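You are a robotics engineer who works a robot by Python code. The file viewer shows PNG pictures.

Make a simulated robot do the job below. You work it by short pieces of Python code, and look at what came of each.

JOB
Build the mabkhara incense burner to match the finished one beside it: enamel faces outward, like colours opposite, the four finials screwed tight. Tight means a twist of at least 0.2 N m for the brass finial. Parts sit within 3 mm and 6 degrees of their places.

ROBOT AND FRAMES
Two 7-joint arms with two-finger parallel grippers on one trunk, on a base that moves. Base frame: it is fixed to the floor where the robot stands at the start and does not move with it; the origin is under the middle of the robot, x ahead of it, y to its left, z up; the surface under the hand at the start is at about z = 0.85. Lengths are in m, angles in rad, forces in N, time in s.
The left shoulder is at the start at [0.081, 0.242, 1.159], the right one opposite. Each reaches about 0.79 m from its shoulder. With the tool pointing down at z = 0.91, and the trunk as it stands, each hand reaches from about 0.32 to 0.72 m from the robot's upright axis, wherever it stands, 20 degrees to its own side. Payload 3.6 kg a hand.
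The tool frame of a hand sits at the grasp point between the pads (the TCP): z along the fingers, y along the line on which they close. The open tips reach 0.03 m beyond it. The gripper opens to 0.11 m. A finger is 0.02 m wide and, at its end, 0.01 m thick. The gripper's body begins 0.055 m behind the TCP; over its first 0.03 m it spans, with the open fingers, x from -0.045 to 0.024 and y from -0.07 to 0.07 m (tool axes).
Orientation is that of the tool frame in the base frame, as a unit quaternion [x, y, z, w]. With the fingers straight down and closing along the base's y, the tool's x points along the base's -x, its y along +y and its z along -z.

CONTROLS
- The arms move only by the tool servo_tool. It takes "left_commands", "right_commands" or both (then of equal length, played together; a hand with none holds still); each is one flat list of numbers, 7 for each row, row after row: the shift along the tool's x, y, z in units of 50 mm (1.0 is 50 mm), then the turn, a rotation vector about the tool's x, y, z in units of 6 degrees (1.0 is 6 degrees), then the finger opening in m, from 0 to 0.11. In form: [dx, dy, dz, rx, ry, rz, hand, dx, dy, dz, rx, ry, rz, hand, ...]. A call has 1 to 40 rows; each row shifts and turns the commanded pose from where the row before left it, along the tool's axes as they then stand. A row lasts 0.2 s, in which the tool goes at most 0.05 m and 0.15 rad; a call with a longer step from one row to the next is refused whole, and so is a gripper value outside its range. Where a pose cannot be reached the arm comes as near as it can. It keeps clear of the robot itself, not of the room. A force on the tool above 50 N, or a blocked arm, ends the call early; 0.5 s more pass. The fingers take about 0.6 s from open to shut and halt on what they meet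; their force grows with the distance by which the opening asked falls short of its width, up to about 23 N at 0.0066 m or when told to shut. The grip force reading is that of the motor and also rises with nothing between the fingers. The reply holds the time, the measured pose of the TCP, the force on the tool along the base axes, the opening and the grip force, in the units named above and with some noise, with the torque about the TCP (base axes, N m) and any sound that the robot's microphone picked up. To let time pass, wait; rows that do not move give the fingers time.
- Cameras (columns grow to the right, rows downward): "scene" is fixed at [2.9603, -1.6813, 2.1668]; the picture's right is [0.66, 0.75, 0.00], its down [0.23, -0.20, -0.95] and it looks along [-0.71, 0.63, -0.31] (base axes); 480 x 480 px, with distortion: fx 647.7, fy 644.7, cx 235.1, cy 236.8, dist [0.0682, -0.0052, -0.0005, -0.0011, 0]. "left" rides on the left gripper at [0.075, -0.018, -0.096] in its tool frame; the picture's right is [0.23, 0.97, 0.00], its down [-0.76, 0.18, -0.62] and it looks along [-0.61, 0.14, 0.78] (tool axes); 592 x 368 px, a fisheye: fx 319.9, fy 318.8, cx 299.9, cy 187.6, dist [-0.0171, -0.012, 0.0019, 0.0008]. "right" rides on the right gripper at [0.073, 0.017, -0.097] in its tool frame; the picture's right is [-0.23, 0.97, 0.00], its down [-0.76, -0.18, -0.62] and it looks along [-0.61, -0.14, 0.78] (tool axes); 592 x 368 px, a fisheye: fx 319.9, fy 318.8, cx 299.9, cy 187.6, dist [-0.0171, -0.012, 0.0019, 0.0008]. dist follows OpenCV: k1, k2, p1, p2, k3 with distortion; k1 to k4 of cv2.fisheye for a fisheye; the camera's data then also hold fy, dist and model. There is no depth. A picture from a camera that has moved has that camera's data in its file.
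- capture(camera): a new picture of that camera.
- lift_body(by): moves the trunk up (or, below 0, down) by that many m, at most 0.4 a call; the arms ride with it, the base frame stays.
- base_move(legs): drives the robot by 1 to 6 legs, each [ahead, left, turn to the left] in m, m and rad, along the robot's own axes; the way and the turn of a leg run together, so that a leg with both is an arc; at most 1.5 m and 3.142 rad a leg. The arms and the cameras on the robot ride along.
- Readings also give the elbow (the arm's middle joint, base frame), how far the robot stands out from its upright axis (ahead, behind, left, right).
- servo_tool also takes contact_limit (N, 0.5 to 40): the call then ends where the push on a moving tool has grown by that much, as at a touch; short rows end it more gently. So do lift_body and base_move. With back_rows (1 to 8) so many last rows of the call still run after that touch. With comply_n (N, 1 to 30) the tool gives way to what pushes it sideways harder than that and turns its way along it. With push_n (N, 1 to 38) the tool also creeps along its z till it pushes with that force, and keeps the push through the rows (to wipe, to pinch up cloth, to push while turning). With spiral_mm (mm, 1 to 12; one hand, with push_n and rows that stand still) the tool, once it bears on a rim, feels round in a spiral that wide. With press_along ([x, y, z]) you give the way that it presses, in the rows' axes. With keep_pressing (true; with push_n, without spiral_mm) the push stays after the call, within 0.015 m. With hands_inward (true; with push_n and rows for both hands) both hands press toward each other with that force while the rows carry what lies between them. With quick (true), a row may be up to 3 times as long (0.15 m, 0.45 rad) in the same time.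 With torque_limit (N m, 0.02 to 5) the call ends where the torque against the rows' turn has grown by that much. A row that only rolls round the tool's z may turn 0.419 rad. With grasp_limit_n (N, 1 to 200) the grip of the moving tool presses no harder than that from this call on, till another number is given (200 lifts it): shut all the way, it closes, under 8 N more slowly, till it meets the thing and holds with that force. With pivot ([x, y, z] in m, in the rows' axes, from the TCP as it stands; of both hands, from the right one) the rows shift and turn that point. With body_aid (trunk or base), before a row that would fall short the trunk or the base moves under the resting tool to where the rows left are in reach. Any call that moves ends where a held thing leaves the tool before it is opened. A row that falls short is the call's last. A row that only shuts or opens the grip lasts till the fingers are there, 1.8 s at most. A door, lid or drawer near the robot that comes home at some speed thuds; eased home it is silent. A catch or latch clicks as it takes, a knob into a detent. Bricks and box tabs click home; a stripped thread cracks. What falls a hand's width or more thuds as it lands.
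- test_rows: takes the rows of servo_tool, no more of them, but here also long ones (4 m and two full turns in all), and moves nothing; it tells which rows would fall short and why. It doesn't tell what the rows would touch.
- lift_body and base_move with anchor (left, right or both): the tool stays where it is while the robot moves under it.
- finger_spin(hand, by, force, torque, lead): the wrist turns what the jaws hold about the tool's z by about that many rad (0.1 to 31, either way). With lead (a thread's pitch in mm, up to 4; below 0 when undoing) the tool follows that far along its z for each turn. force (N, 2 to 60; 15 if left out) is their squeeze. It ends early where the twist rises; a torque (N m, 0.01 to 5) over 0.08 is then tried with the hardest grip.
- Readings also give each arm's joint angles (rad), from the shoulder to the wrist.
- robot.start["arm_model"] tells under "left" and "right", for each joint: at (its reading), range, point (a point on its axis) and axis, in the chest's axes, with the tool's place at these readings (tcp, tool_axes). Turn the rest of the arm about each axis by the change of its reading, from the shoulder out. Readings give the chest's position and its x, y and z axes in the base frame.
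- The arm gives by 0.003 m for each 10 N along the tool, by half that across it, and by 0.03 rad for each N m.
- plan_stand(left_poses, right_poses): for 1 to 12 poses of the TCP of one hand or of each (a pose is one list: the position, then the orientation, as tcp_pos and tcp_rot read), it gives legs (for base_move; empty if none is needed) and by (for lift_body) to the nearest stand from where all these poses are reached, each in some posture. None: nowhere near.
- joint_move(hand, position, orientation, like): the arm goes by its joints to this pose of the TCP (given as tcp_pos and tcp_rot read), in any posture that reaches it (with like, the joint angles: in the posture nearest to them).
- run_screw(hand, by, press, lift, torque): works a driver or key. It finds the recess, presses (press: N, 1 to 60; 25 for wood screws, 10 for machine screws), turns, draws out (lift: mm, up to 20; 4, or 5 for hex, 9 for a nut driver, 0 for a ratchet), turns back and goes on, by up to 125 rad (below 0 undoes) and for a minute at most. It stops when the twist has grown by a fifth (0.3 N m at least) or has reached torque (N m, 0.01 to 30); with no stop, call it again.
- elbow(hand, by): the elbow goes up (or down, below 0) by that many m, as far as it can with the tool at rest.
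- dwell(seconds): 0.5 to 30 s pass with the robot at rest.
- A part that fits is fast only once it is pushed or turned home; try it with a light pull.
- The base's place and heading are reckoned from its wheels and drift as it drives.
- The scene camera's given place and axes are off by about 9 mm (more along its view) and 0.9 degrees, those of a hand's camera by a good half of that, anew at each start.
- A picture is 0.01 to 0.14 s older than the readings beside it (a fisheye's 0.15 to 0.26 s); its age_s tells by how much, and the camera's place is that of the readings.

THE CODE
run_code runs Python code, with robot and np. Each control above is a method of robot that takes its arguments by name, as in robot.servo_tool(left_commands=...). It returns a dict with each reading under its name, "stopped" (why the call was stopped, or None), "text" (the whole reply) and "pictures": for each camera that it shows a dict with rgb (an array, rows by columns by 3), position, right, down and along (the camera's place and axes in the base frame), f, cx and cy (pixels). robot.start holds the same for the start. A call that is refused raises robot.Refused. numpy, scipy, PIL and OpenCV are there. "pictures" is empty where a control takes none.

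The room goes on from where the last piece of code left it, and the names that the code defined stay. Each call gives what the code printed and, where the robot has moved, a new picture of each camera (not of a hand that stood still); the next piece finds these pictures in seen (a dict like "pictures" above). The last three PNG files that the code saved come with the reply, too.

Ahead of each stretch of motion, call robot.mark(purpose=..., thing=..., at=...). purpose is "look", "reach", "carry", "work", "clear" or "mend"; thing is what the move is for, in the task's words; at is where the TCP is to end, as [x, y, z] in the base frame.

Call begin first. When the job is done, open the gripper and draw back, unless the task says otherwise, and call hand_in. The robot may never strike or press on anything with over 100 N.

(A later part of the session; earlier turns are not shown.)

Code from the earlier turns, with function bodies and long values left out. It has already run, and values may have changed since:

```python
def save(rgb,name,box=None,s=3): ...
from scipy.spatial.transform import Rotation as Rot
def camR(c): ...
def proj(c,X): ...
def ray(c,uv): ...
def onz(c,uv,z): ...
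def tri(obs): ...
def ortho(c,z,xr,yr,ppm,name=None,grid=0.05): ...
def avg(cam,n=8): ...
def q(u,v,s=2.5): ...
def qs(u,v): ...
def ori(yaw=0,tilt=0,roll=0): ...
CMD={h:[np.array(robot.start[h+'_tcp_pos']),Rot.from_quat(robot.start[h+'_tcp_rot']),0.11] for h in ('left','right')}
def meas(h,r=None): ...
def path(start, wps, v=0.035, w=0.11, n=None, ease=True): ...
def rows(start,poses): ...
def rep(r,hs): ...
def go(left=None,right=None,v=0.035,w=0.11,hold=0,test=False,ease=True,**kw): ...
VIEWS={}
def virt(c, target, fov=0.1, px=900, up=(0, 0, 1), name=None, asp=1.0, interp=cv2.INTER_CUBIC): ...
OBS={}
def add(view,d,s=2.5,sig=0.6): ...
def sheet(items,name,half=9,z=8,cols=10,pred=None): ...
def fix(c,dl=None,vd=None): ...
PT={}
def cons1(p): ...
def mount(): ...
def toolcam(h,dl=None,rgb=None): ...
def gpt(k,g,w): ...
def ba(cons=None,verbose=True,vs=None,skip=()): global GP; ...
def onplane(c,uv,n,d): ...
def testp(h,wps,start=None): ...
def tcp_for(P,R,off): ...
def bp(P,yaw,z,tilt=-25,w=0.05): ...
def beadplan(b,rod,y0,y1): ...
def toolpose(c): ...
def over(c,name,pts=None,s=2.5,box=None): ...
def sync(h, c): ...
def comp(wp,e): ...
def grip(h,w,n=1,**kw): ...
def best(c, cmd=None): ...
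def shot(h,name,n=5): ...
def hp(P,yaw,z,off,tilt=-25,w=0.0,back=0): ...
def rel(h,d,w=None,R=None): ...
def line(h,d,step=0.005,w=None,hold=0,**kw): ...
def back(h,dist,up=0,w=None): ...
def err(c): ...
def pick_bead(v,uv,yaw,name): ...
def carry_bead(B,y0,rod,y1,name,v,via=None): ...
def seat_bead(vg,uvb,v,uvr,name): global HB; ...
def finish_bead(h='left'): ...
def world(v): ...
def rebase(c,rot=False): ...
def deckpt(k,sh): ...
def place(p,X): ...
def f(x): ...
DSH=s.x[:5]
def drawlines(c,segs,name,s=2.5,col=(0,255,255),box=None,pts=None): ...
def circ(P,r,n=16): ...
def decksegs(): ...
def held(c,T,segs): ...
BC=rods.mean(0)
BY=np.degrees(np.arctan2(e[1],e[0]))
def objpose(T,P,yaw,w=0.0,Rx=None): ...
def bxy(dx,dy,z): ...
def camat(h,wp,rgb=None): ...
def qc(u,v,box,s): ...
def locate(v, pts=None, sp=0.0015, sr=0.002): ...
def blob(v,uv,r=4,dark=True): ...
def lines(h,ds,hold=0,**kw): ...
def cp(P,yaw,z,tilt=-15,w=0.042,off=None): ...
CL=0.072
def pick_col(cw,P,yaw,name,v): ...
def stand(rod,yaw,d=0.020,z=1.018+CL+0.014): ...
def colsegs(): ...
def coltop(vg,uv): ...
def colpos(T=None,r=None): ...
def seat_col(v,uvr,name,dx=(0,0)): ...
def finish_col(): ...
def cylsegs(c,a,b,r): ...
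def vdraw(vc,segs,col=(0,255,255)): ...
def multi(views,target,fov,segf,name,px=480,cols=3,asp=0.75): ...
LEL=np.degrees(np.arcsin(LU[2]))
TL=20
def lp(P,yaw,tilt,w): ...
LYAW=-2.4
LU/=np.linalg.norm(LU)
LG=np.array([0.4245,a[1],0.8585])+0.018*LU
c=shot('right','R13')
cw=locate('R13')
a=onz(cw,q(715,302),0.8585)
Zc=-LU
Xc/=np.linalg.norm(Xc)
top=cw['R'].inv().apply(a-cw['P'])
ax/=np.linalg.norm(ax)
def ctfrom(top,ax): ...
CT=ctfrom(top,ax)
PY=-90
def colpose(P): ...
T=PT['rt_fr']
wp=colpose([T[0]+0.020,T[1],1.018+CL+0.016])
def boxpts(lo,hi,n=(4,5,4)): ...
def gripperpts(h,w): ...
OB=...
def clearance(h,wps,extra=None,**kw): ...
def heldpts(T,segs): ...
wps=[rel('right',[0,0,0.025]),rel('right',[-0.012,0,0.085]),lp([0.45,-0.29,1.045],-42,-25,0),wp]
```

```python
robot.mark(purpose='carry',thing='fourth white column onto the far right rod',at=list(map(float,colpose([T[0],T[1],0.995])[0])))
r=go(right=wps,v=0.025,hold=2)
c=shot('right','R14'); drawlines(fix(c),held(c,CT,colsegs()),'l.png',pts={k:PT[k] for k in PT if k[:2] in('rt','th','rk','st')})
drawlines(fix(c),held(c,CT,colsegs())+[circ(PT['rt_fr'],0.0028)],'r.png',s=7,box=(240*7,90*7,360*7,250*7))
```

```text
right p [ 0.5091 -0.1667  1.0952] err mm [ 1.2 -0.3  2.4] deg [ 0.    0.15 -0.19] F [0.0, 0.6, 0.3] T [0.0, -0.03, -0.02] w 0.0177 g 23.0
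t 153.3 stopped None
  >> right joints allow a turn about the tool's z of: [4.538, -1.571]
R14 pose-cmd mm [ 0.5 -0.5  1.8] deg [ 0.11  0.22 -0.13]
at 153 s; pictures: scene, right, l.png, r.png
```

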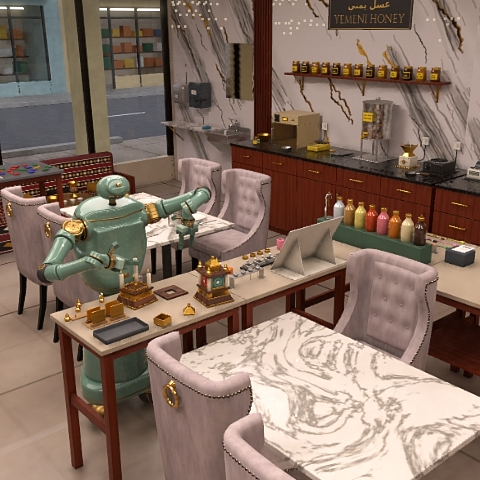

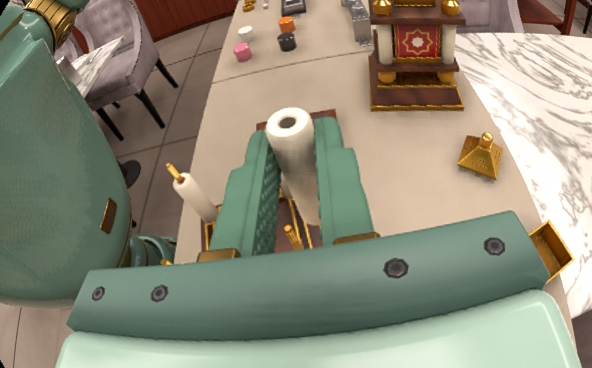

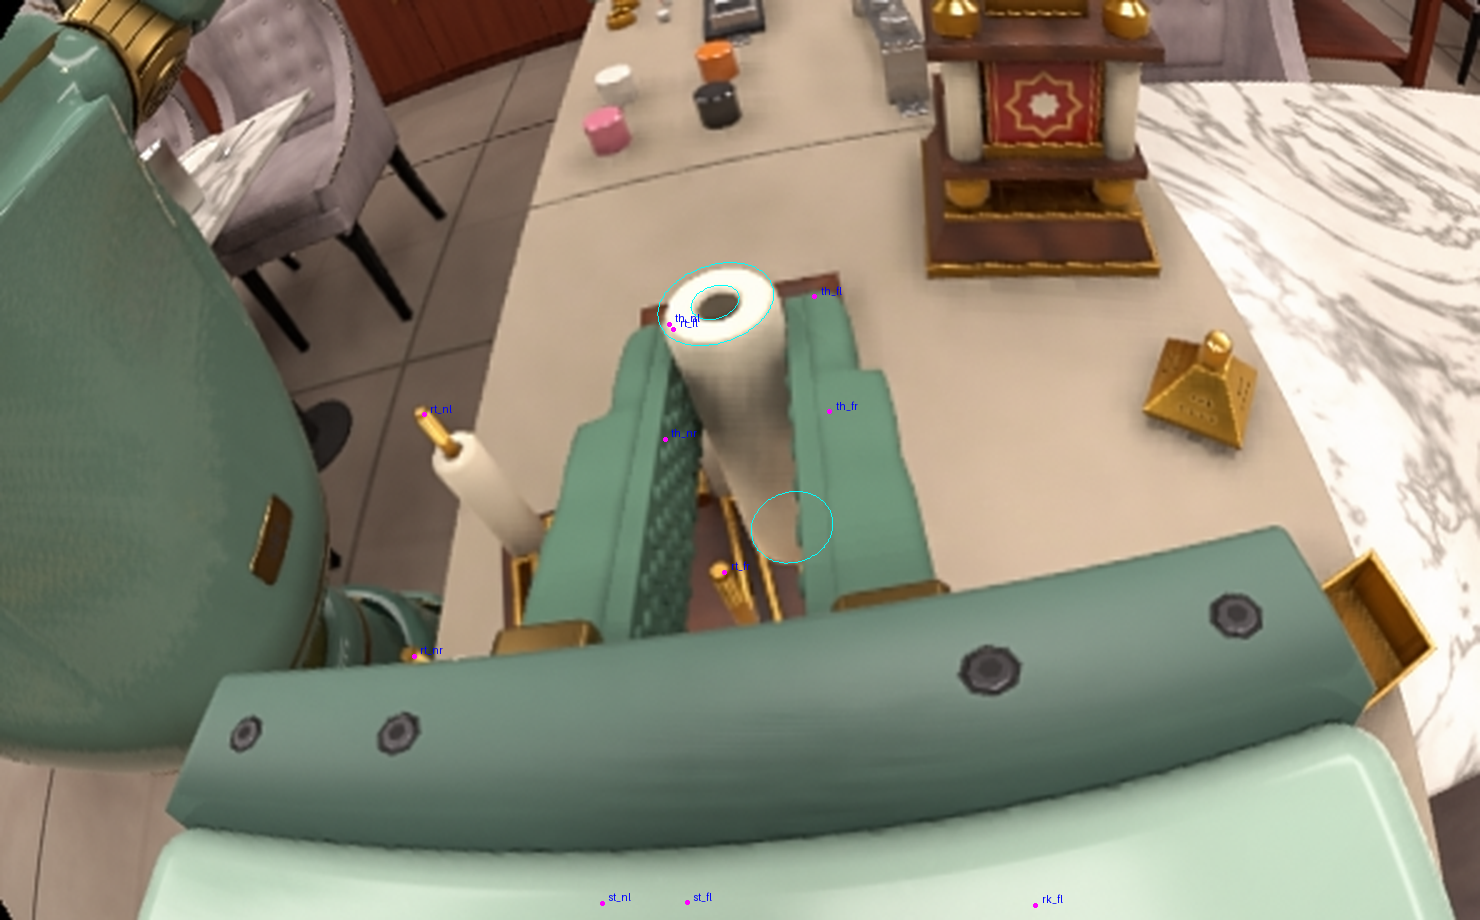

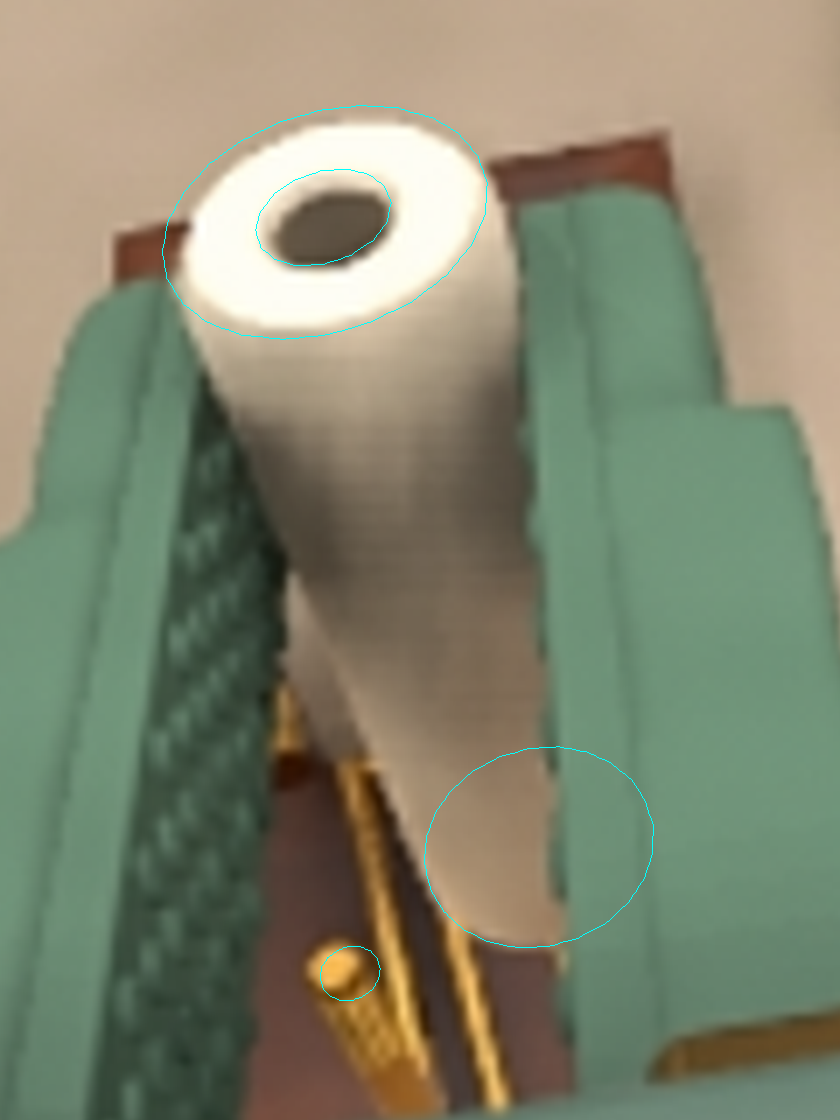

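```python
add('R14',dict(rt_fr=(719.3,570.4),rt_nl=(420,411),rt_nr=(408,655)),sig=0.4)
cw=locate('R14')
CT=(CT[0]+[0,0.0002,-0.0005],CT[1])
Bn=cw['P']+cw['R'].apply(CT[0]+CT[1].apply([0,0,-CL])); print(Bn,PT['rt_fr']-Bn,(cw['R']*CT[1]).apply([0,0,1]))
rebase(cw,True)
r=go(right=[colpose([T[0],T[1],1.025+CL])],v=0.012)
r=line('right',[0,0,0.921-1.025],step=0.006,contact_limit=5,comply_n=2)
z=colpos()[2]; print(z)
c=shot('right','R15'); drawlines(fix(c),held(c,CT,colsegs())+[circ(PT['rt_fr'],0.0028)],'r.png',pts={k:PT[k] for k in PT if k[:2] in('rt','th')})
```

```text
R14 [ 0.8   0.32 -1.68] [-0.04 -0.04  0.04] {'rt_fr': (0.1, -0.1), 'rt_nl': (-0.1, 0.5), 'rt_nr': (0.0, -0.3)}
[ 0.5091 -0.1467  1.0342] [-0.0213  0.0007 -0.0158] [ 0.0031 -0.0012  1.    ]
right p [ 0.488  -0.1671  1.0843] err mm [ 0.3 -1.2  0.7] deg [ 0.12  0.16 -0.08] F [1.0, 0.1, -0.6] T [0.01, -0.02, -0.05] w 0.0177 g 22.9
t 154.4 stopped None
  >> right joints allow a turn about the tool's z of: [4.538, -1.571]
right p [ 0.4874 -0.1668  0.9834] err mm [-0.3 -0.9  3.8] deg [ 0.3  -0.21  0.15] F [0.4, 1.0, -0.6] T [0.02, -0.01, 0.0] w 0.0177 g 23.6
t 159.2 stopped stopped in row 18 (right hand): the force on the tool changed by as much as was asked; the commanded pose now lies on the row's line, as far along as the tool got
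  >> right joints allow a turn about the tool's z of: [4.887, -1.396] | stopped in row 18 (right hand): the force on the tool changed by as much as was asked; the commanded pose now lies on the row's line, as far along as the tool got
0.9248581470375536
R15 pose-cmd mm [0.5 0.4 0. ] deg [ 0.37 -0.23  0.05]
at 159 s; pictures: scene, right, r.png
```

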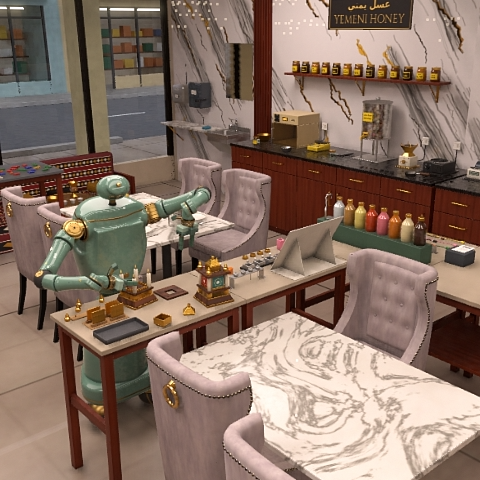

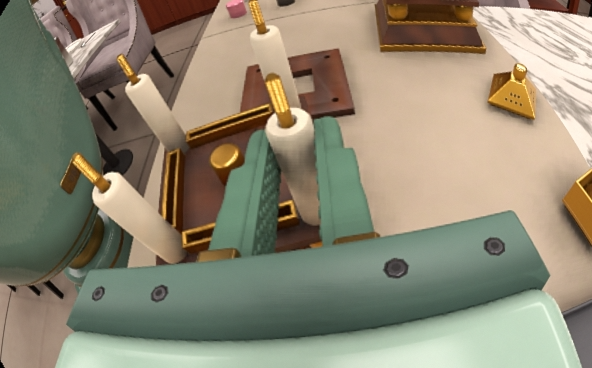

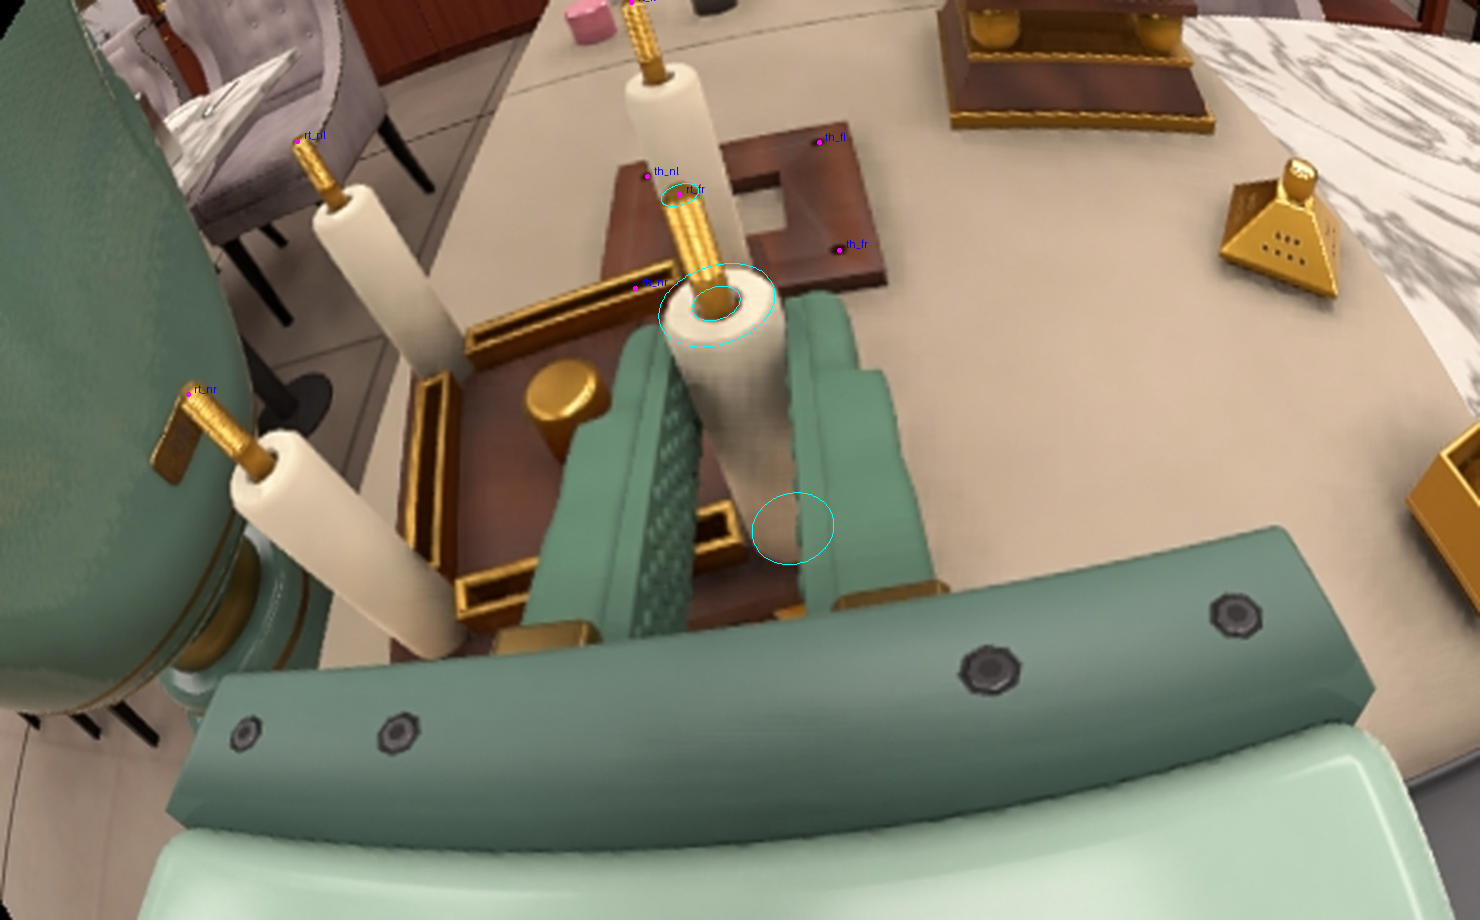

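```python
PW,PH,PTH=0.064,0.071,0.004
def pansegs():
    w,t=PW/2,PTH/2
    top=[[-t,-w,0],[-t,w,0],[t,w,0],[t,-w,0],[-t,-w,0]]
    return [np.array(top),np.array(top)-[0,0,PH]]+[np.array([p,np.array(p)-[0,0,PH]]) for p in top[:4]]
PAN={'A':[0.4985,-0.281,0.9235,-1.2],'B':[0.4965,-0.375,0.9235,-1.2],'C':[0.548,-0.282,0.9235,-1.2],'D':[0.546,-0.376,0.9235,-1.2]}
def rack(c=None): return [Rot.from_euler('z',p[3],degrees=True).apply(s)+p[:3] for p in PAN.values() for s in pansegs()[:1]]
multi(['R11','R8','L19','L6','R1','R0'],(0.525,-0.33,0.91),0.2,rack,'l.png',px=640,cols=3,asp=0.8)
```

```text
at 159 s; pictures: l.png
```

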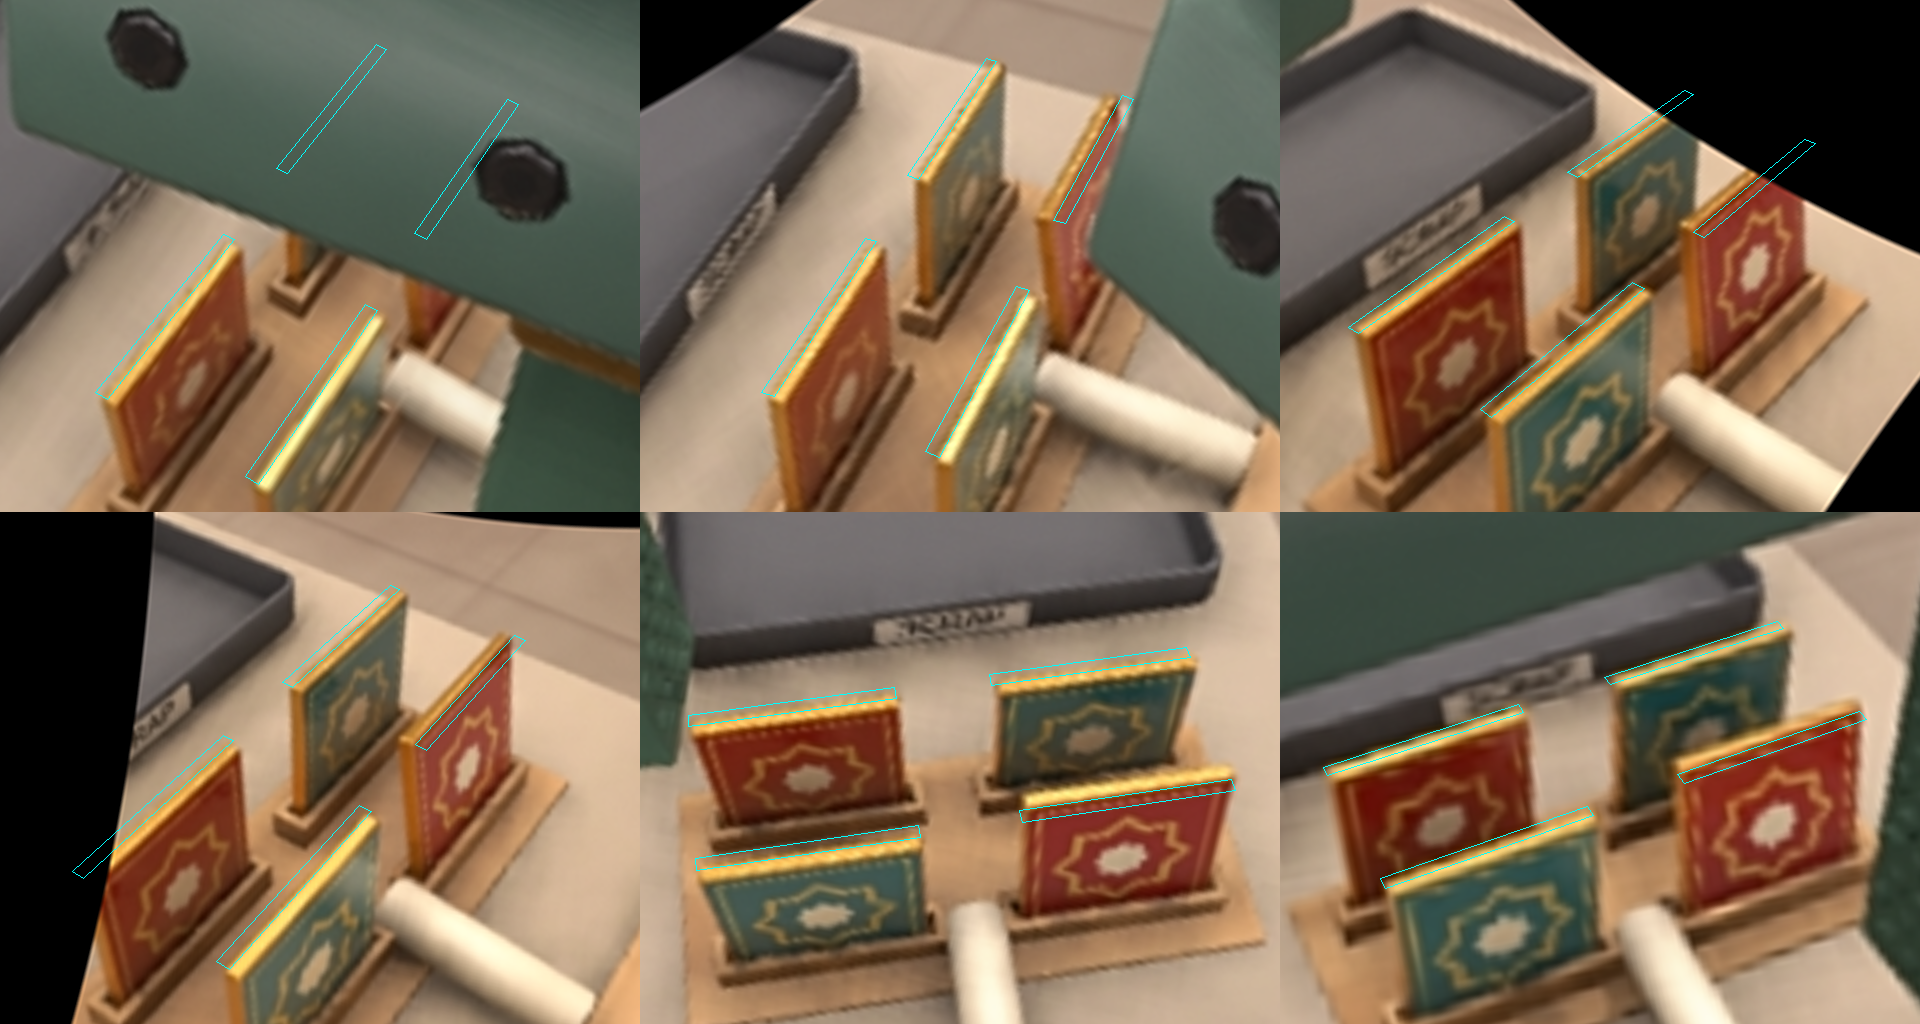

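```python
PAN={'A':[0.4955,-0.2815,0.9225,-1.2],'B':[0.5015,-0.3755,0.9225,-1.2],'C':[0.546,-0.283,0.9225,-1.2],'D':[0.5445,-0.377,0.9225,-1.2]}
rebase(VIEWS['R15'],True)
robot.mark(purpose='clear',thing='fourth white column',at=list(map(float,back('right',0.04,0.02)[0])))
r=grip('right',0.034)
PO=np.array([0,0,0.006])
def pp(P,yaw,z,w=0.026): return cp(P,yaw,z,tilt=-10,w=w,off=PO)
wps=[back('right',0.035,0.015),pp([0.493,-0.245],-91,1.0,0.03)[:1]+(ori(-91,-40),0.03),pp([0.498,-0.2815],-91.2,0.968)]
clearance('right',wps)
r=go(right=wps,test=True)
if 'short' not in r['text']:
    robot.mark(purpose='reach',thing='first teal enamel panel',at=list(map(float,pp([0.498,-0.2815],-91.2,0.9225)[0])))
    r=go(right=wps,hold=1)
    c=shot('right','R16'); drawlines(fix(c),rack(),'r.png',pts={k:PT[k] for k in PT if k[:2] in('rt','th','rk','st')})
```

```text
right p [ 0.4871 -0.1671  0.9833] err mm [-0.8 -0.7 -0.1] deg [-0.25  0.06  0.03] F [-0.5, 0.0, 1.2] T [-0.04, 0.0, 0.02] w 0.0339 g 0.1
t 159.8 stopped None
  >> right joints allow a turn about the tool's z of: [4.887, -1.396]
burner [-22, -6, 5, 17, 24, 33, 39, 48, 55, 65, 72, 83, 91, 76, 'min', -22]
rack [39, 52, 57, 65, 70, 69, 64, 57, 53, 47, 42, 34, 27, 18, 'min', 17]
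model [280, 297, 307, 319, 326, 334, 340, 349, 355, 363, 358, 351, 347, 342, 'min', 280]
13 every row is in reach
right p [ 0.4991 -0.2829  0.9759] err mm [ 1.1 -0.4  2. ] deg [-0.51 -0.13 -0.03] F [0.4, -0.4, 0.9] T [-0.03, 0.0, 0.01] w 0.0261 g 0.1
t 162.8 stopped None
  >> right joints allow a turn about the tool's z of: [4.712, -1.571]
R16 pose-cmd mm [0.5 0.3 1.5] deg [-0.38 -0.09 -0.07]
at 163 s; pictures: scene, right, r.png
```

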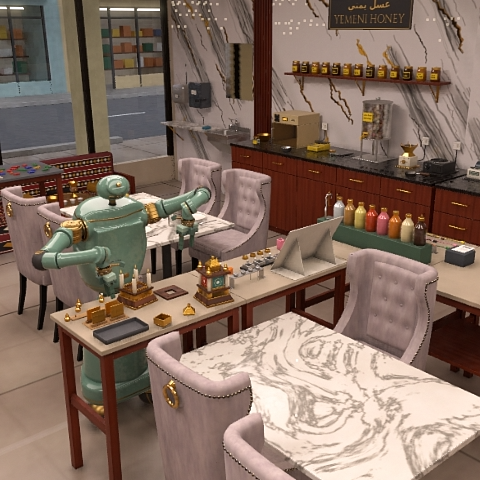

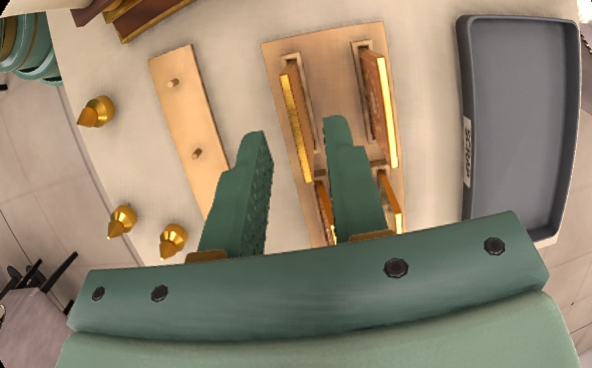

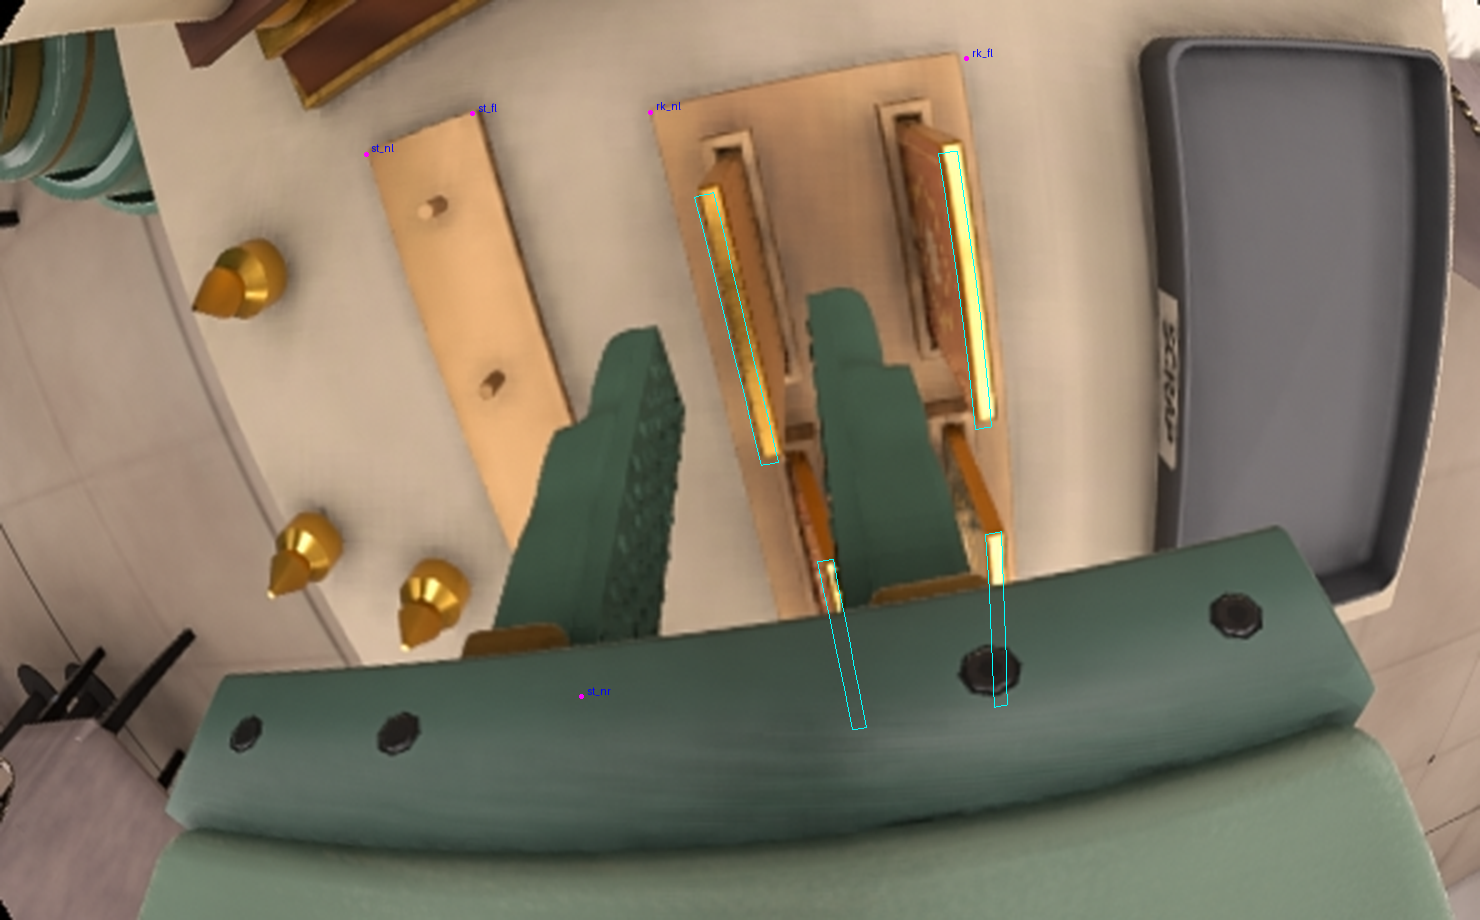

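```python
c=VIEWS['R16']; cc=fix(c)
e1,e2=onz(cc,q(708,187),0.9225),onz(cc,q(770,457),0.9225); sl=onz(cc,q(727,135),0.863); print(e1,e2,np.linalg.norm(e1-e2),np.degrees(np.arctan2(*(e2-e1)[[1,0]])),sl)
print('C',onz(cc,q(951,144),0.9225),onz(cc,q(986,420),0.9225),onz(cc,q(902,103),0.863))
for nm,u in (('f1',(194,310)),('f2',(271,597)),('f3',(406,649))): OBS[('R16',nm)]=(q(*u),0.6)
def pick_pan(c,P,yaw,name,v):
    rebase(c); CMD['right'][1]=Rot.concatenate([CMD['right'][1],c['R']]).mean()
    robot.mark(purpose='reach',thing=name,at=list(map(float,pp(P,yaw,0.9225)[0])))
    r=go(right=[pp(P,yaw,0.9225,0.024)],v=0.025)
    r=grip('right',0.0)
    return shot('right',v)
P=np.array([sl[0]-0.0007,(e1[1]+e2[1])/2]); print(P)
c=pick_pan(c,P,-91.2,'first teal enamel panel','R17')
PTT=(PO,ori(-91.2,-10).inv()*Rot.from_euler('z',-1.2,degrees=True))
drawlines(fix(c),held(c,PTT,pansegs()),'r.png')
```

```text
[ 0.4973 -0.248   0.9225] [ 0.4953 -0.3117  0.9225] 0.06374443145360269 -91.81630284230901 [ 0.4986 -0.2424  0.863 ]
C [ 0.5477 -0.2494  0.9225] [ 0.5462 -0.3131  0.9225] [ 0.5474 -0.2435  0.863 ]
[ 0.4979 -0.2799]
right p [ 0.4979 -0.283   0.9278] err mm [-0.  -2.1 -0.6] deg [-0.02  0.03 -0.02] F [-0.5, 0.7, -0.5] T [0.01, -0.02, -0.02] w 0.0248 g 0.2
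t 163.8 stopped None
  >> right joints allow a turn about the tool's z of: [4.712, -1.745]
right p [ 0.4969 -0.2834  0.9282] err mm [-1.  -2.5 -0.2] deg [-0.02  0.03 -0.02] F [-1.5, 0.9, 0.7] T [-0.03, 0.02, -0.01] w 0.0046 g 22.9
t 164.3 stopped None
  >> right joints allow a turn about the tool's z of: [4.712, -1.745]
R17 pose-cmd mm [-1.6 -2.3 -0.3] deg [-0.    0.08 -0.04]
at 164 s; pictures: scene, right, r.png
```

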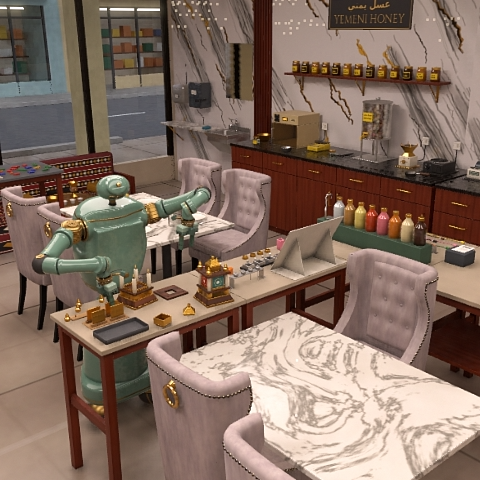

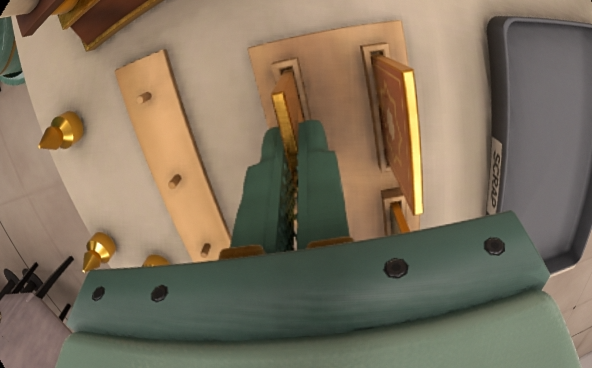

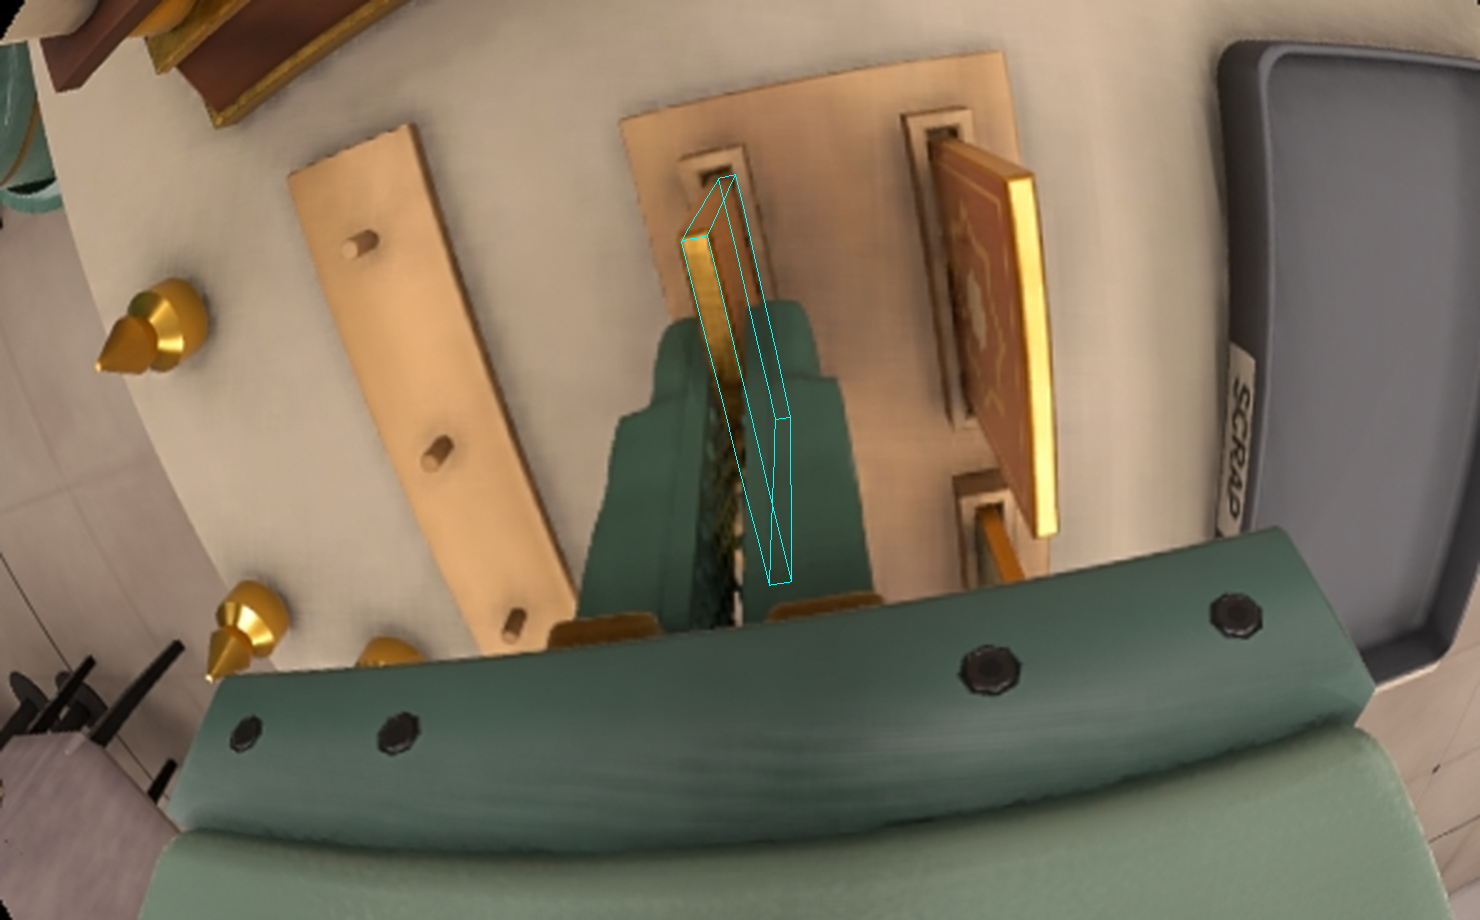

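```python
def pantop(vg,uv,yaw=-1.2):
    c=VIEWS[vg]; E=onz(fix(c),q(*uv),0.9225); Et=c['R'].inv().apply(E-c['P'])
    Rp=c['R'].inv()*Rot.from_euler('z',yaw,degrees=True)
    # the pads set the panel's plane: normal along tool y
    Z=Rp.apply([0,0,1]); Z[1]=0; Z/=np.linalg.norm(Z); X=np.array([0,np.sign(Rp.apply([1,0,0])[1]),0]); Y=np.cross(Z,X)
    Rp=Rot.from_matrix(np.stack([X,Y,Z],1)); C=Et-np.sign(Y[0])*Y*PW/2; print('panel top in tool',C); C[1]=0
    return (C,Rp)
PTT=pantop('R17',(695,236))
SIDE={'n':0,'r':90,'l':-90,'f':-180}
def slotpose(s,out,zb,C=None,yaw=None):
    yaw=BY if yaw is None else yaw; C=BC if C is None else C; a=np.radians(yaw+SIDE[s])
    return objpose(PTT,[C[0]-(0.046+out)*np.cos(a),C[1]-(0.046+out)*np.sin(a),zb+PH],yaw+SIDE[s])
def deckw(C=None,yaw=None,z=0.923):
    C=BC if C is None else C; yaw=BY if yaw is None else yaw
    return [Rot.from_euler('z',yaw,degrees=True).apply(np.array(s))+[C[0],C[1],z] for s in decksegs()]
wps=[rel('right',[0,0,0.04]),objpose(PTT,[0.45,-0.262,1.008],1),objpose(PTT,[0.37,-0.215,1.018],6),slotpose('n',0.020,0.943)]
clearance('right',wps,heldpts(PTT,pansegs()))
r=go(right=wps,test=True)
if 'short' not in r['text']:
    robot.mark(purpose='carry',thing='first teal enamel panel into the near slot',at=list(map(float,slotpose('n',0,0.923)[0])))
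    r=go(right=wps,v=0.03,hold=1)
    c=shot('right','R18'); drawlines(fix(c),held(c,PTT,pansegs())+deckw(),'r.png',pts={k:PT[k] for k in PT if k[:2] in('rt','th','rk','st')})
```

```text
panel top in tool [0.0004 0.0003 0.0058]
burner [52, 64, 76, 79, 70, 56, 44, 31, 20, 14, 0, -10, -13, -18, 'min', -18]
rack [-17, 0, 2, 14, 32, 59, 81, 103, 120, 128, 130, 134, 143, 162, 'min', -16]
model [340, 340, 340, 338, 337, 336, 337, 338, 338, 327, 314, 300, 284, 259, 'min', 259]
10 every row is in reach
right p [ 0.3714 -0.1211  1.0196] err mm [ 0.9 -3.2 -0. ] deg [-0.09  0.11 -0.21] F [-1.4, 0.8, -1.2] T [0.02, 0.0, 0.01] w 0.0046 g 22.7
t 167.0 stopped None
  >> right joints allow a turn about the tool's z of: [4.363, -2.269]
R18 pose-cmd mm [ 0.9 -1.8 -0.4] deg [-0.04  0.05 -0.25]
at 167 s; pictures: scene, right, r.png
```

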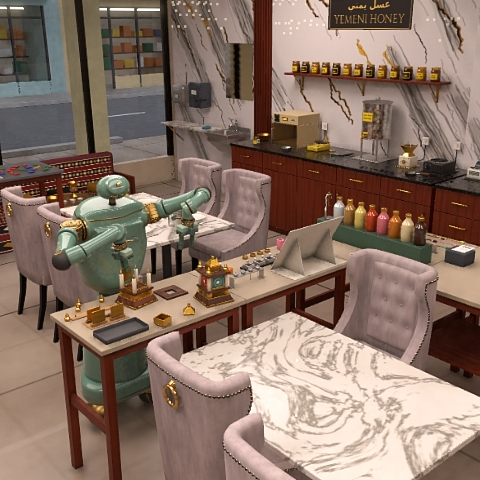

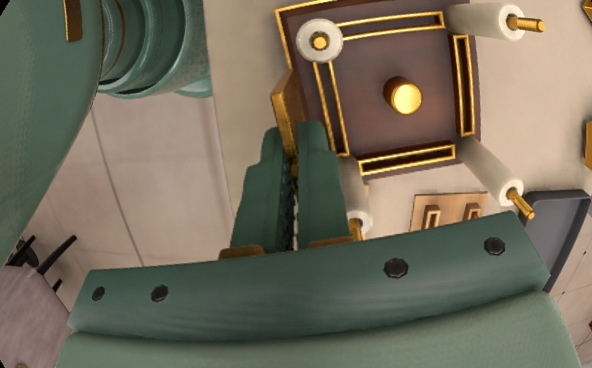

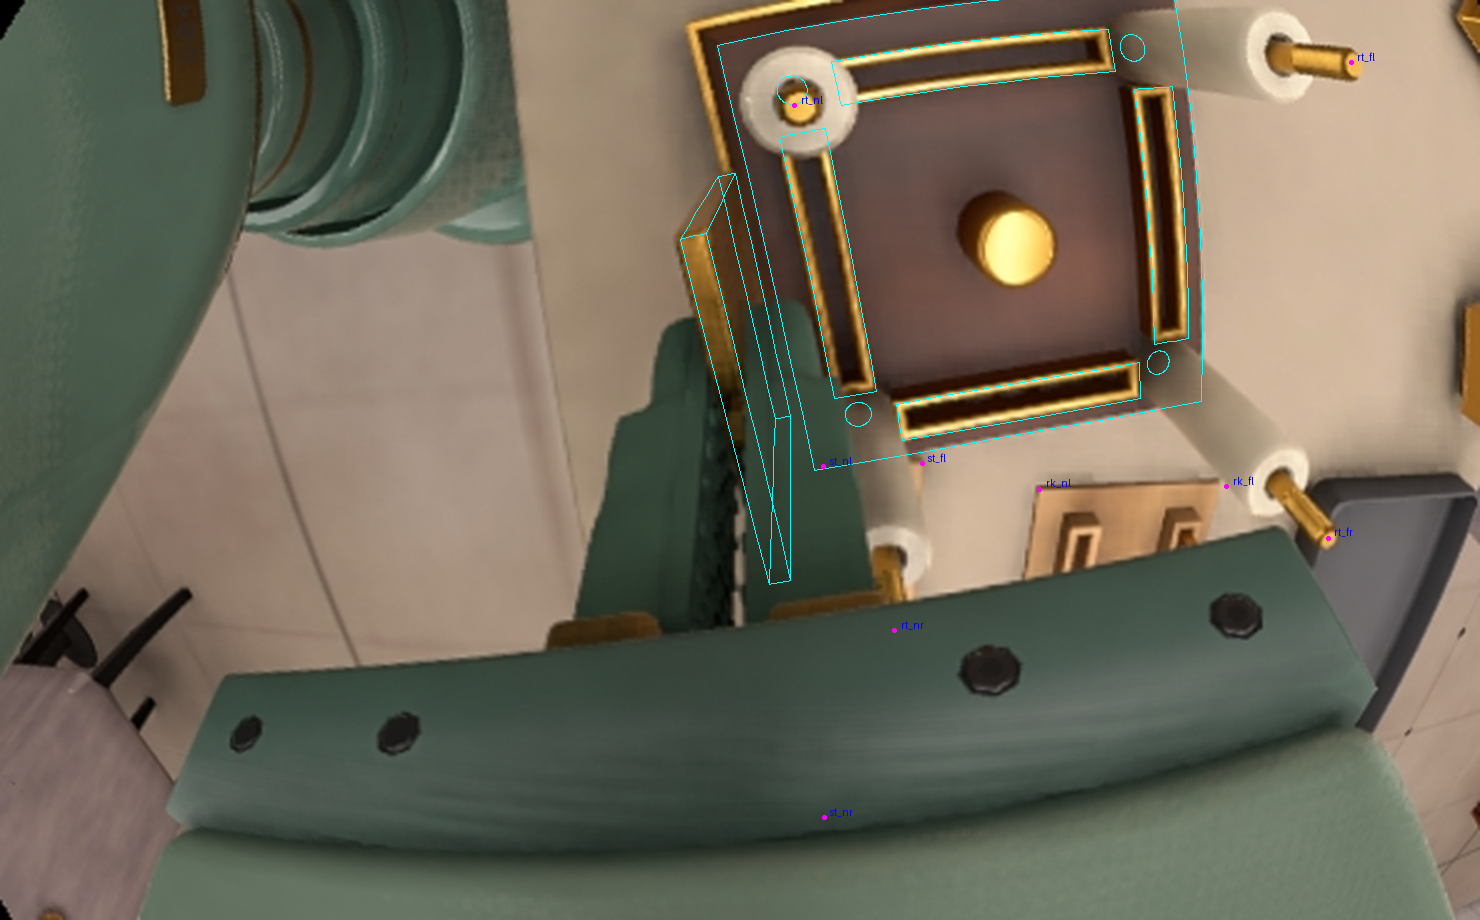

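```python
from scipy.ndimage import map_coordinates, gaussian_filter
from scipy.optimize import minimize
def rimpts(skip=''):
    L,hw,hs,b,s=DSH; X=[]
    for a,(ax,sg) in {'n':(0,-1),'f':(0,1),'l':(1,1),'r':(1,-1)}.items():
        if a in skip: continue
        for o in (-1,1):
            for t in np.linspace(-L+0.003,L-0.003,30): p=[0,0,hs]; p[ax]=sg*s+o*(hw-0.0012); p[1-ax]=t; X.append(p)
            for t in np.linspace(-0.003,0.003,5): p=[0,0,hs]; p[ax]=sg*s+t; p[1-ax]=o*(L-0.0012); X.append(p)
    return np.array(X)
def fitdeck(c,skip=''):
    cc=fix(c); im=c['rgb'].astype(float); X=rimpts(skip); x=np.array([BC[0],BC[1],0.923,np.radians(BY)])
    Y=np.clip(im[...,0]+im[...,1]-1.6*im[...,2],0,None)
    for sg in (2.0,1.0):
        g=gaussian_filter(Y,sg)-gaussian_filter(Y,4.0)
        def f(d):
            uv=proj(cc,place(x+d*[.001,.001,.001,.01],X)); return -np.clip(map_coordinates(g,[uv[:,1],uv[:,0]],order=3,mode='constant'),0,None).mean()+0.05*d[2]**2
        s=minimize(f,np.zeros(4),method='Nelder-Mead',options=dict(initial_simplex=np.vstack([np.zeros(4),np.eye(4)*0.7]),xatol=0.01,fatol=0.001)); x=x+s.x*[.001,.001,.001,.01]
    print('deck',x[:3],'d mm',np.round((x[:2]-BC[:2])*1e3,2),'yaw',np.degrees(x[3]).round(2),'score',-s.fun); return x[:3],np.degrees(x[3])
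c=VIEWS['R18']; C,yw=fitdeck(c)
drawlines(fix(c),held(c,PTT,pansegs())+deckw(C,yw,C[2]),'r.png',s=7,box=(255*7,30*7,375*7,180*7))
```

```text
deck [ 0.4353 -0.1067  0.9217] d mm [-0.37  0.35] yaw 8.29 score 82.86561950599976
at 167 s; pictures: r.png
```

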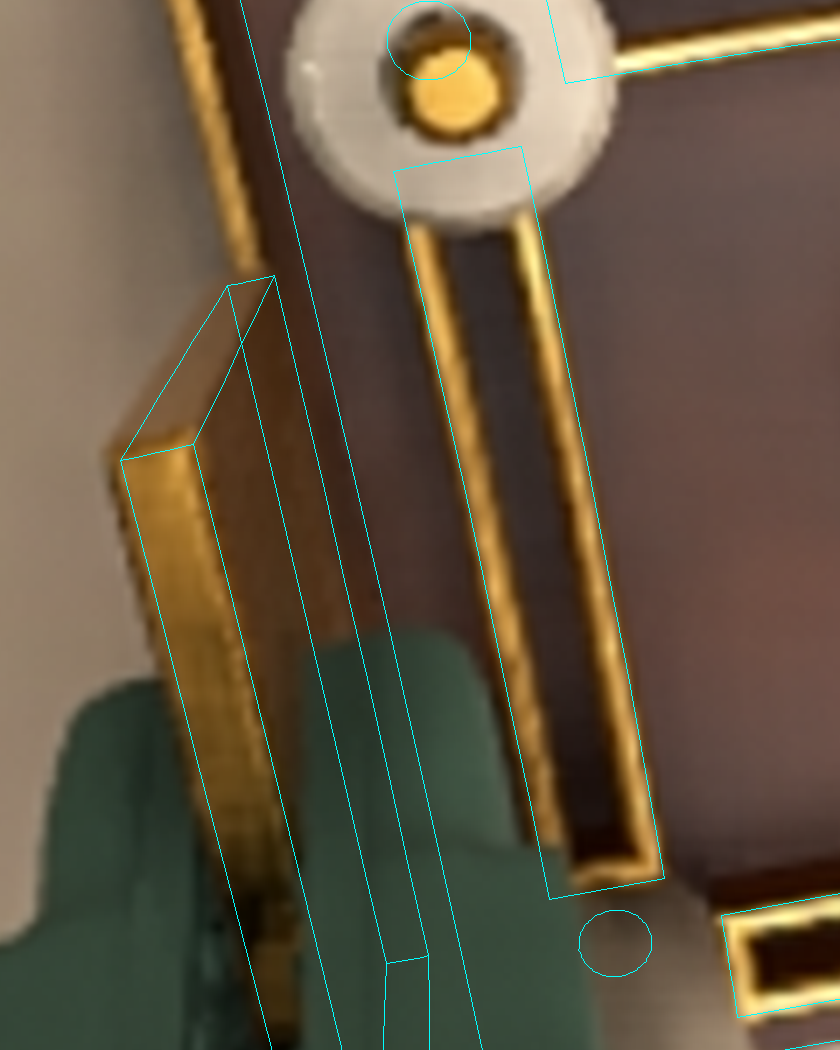

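```python
PTH=0.005
def panpos(): p,R=meas('right'); return p+R.apply(PTT[0]+PTT[1].apply([0,0,-PH]))
def seat_pan(c,s,C,yw,name,v):
    rebase(c); CMD['right'][1]=Rot.concatenate([CMD['right'][1],c['R']]).mean()
    robot.mark(purpose='carry',thing=name,at=list(map(float,slotpose(s,0,0.923)[0])))
    r=go(right=[slotpose(s,0.004,C[2]+0.018,C,yw),slotpose(s,0,C[2]+0.014,C,yw)],v=0.01)
    r=line('right',[0,0,-0.017],step=0.003,contact_limit=4,hold=1)
    print('panel bottom',panpos())
    c=shot('right',v); C2,y2=fitdeck(c,skip=s); B=c['P']+c['R'].apply(PTT[0]+PTT[1].apply([0,0,-PH]))
    L=Rot.from_euler('z',-(y2+SIDE[s]),degrees=True).apply(B-C2)+[0.046,0,0]; print('panel bottom in slot mm',np.round(L*1e3,1))
    drawlines(fix(c),held(c,PTT,pansegs())+deckw(C2,y2,C2[2]),'r.png'); return L
PTT=(PTT[0]+[0.0003,-0.0002,0],PTT[1])
L=seat_pan(c,'n',C,yw,'first teal enamel panel into the near slot','R19')
```

```text
right p [ 0.3896 -0.1154  1.01  ] err mm [-0.6 -0.4 -2.3] deg [ 0.02 -0.16  0.08] F [0.7, -0.4, 0.2] T [-0.02, 0.02, 0.01] w 0.0046 g 23.1
t 168.2 stopped None
  >> right joints allow a turn about the tool's z of: [4.363, -2.269]
right p [ 0.3883 -0.1149  1.0068] err mm [-1.9  0.1 11.5] deg [ 0.02 -0.16  0.08] F [-0.1, 0.3, -0.5] T [-0.01, -0.01, 0.01] w 0.0046 g 22.5
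t 169.5 stopped stopped in row 4 (right hand): the force on the tool changed by as much as was asked; the commanded pose now lies on the row's line, as far along as the tool got
  >> right joints allow a turn about the tool's z of: [4.363, -2.269] | stopped in row 4 (right hand): the force on the tool changed by as much as was asked; the commanded pose now lies on the row's line, as far along as the tool got
panel bottom [ 0.3881 -0.1132  0.9302]
R19 pose-cmd mm [-0.3  1.   0.4] deg [ 0.1  -0.05  0.07]
deck [ 0.4341 -0.1064  0.923 ] d mm [-1.51  0.7 ] yaw 8.35 score 92.37251114060041
panel bottom in slot mm [-0.8  1.1  7.6]
at 169 s; pictures: scene, right, r.png
```

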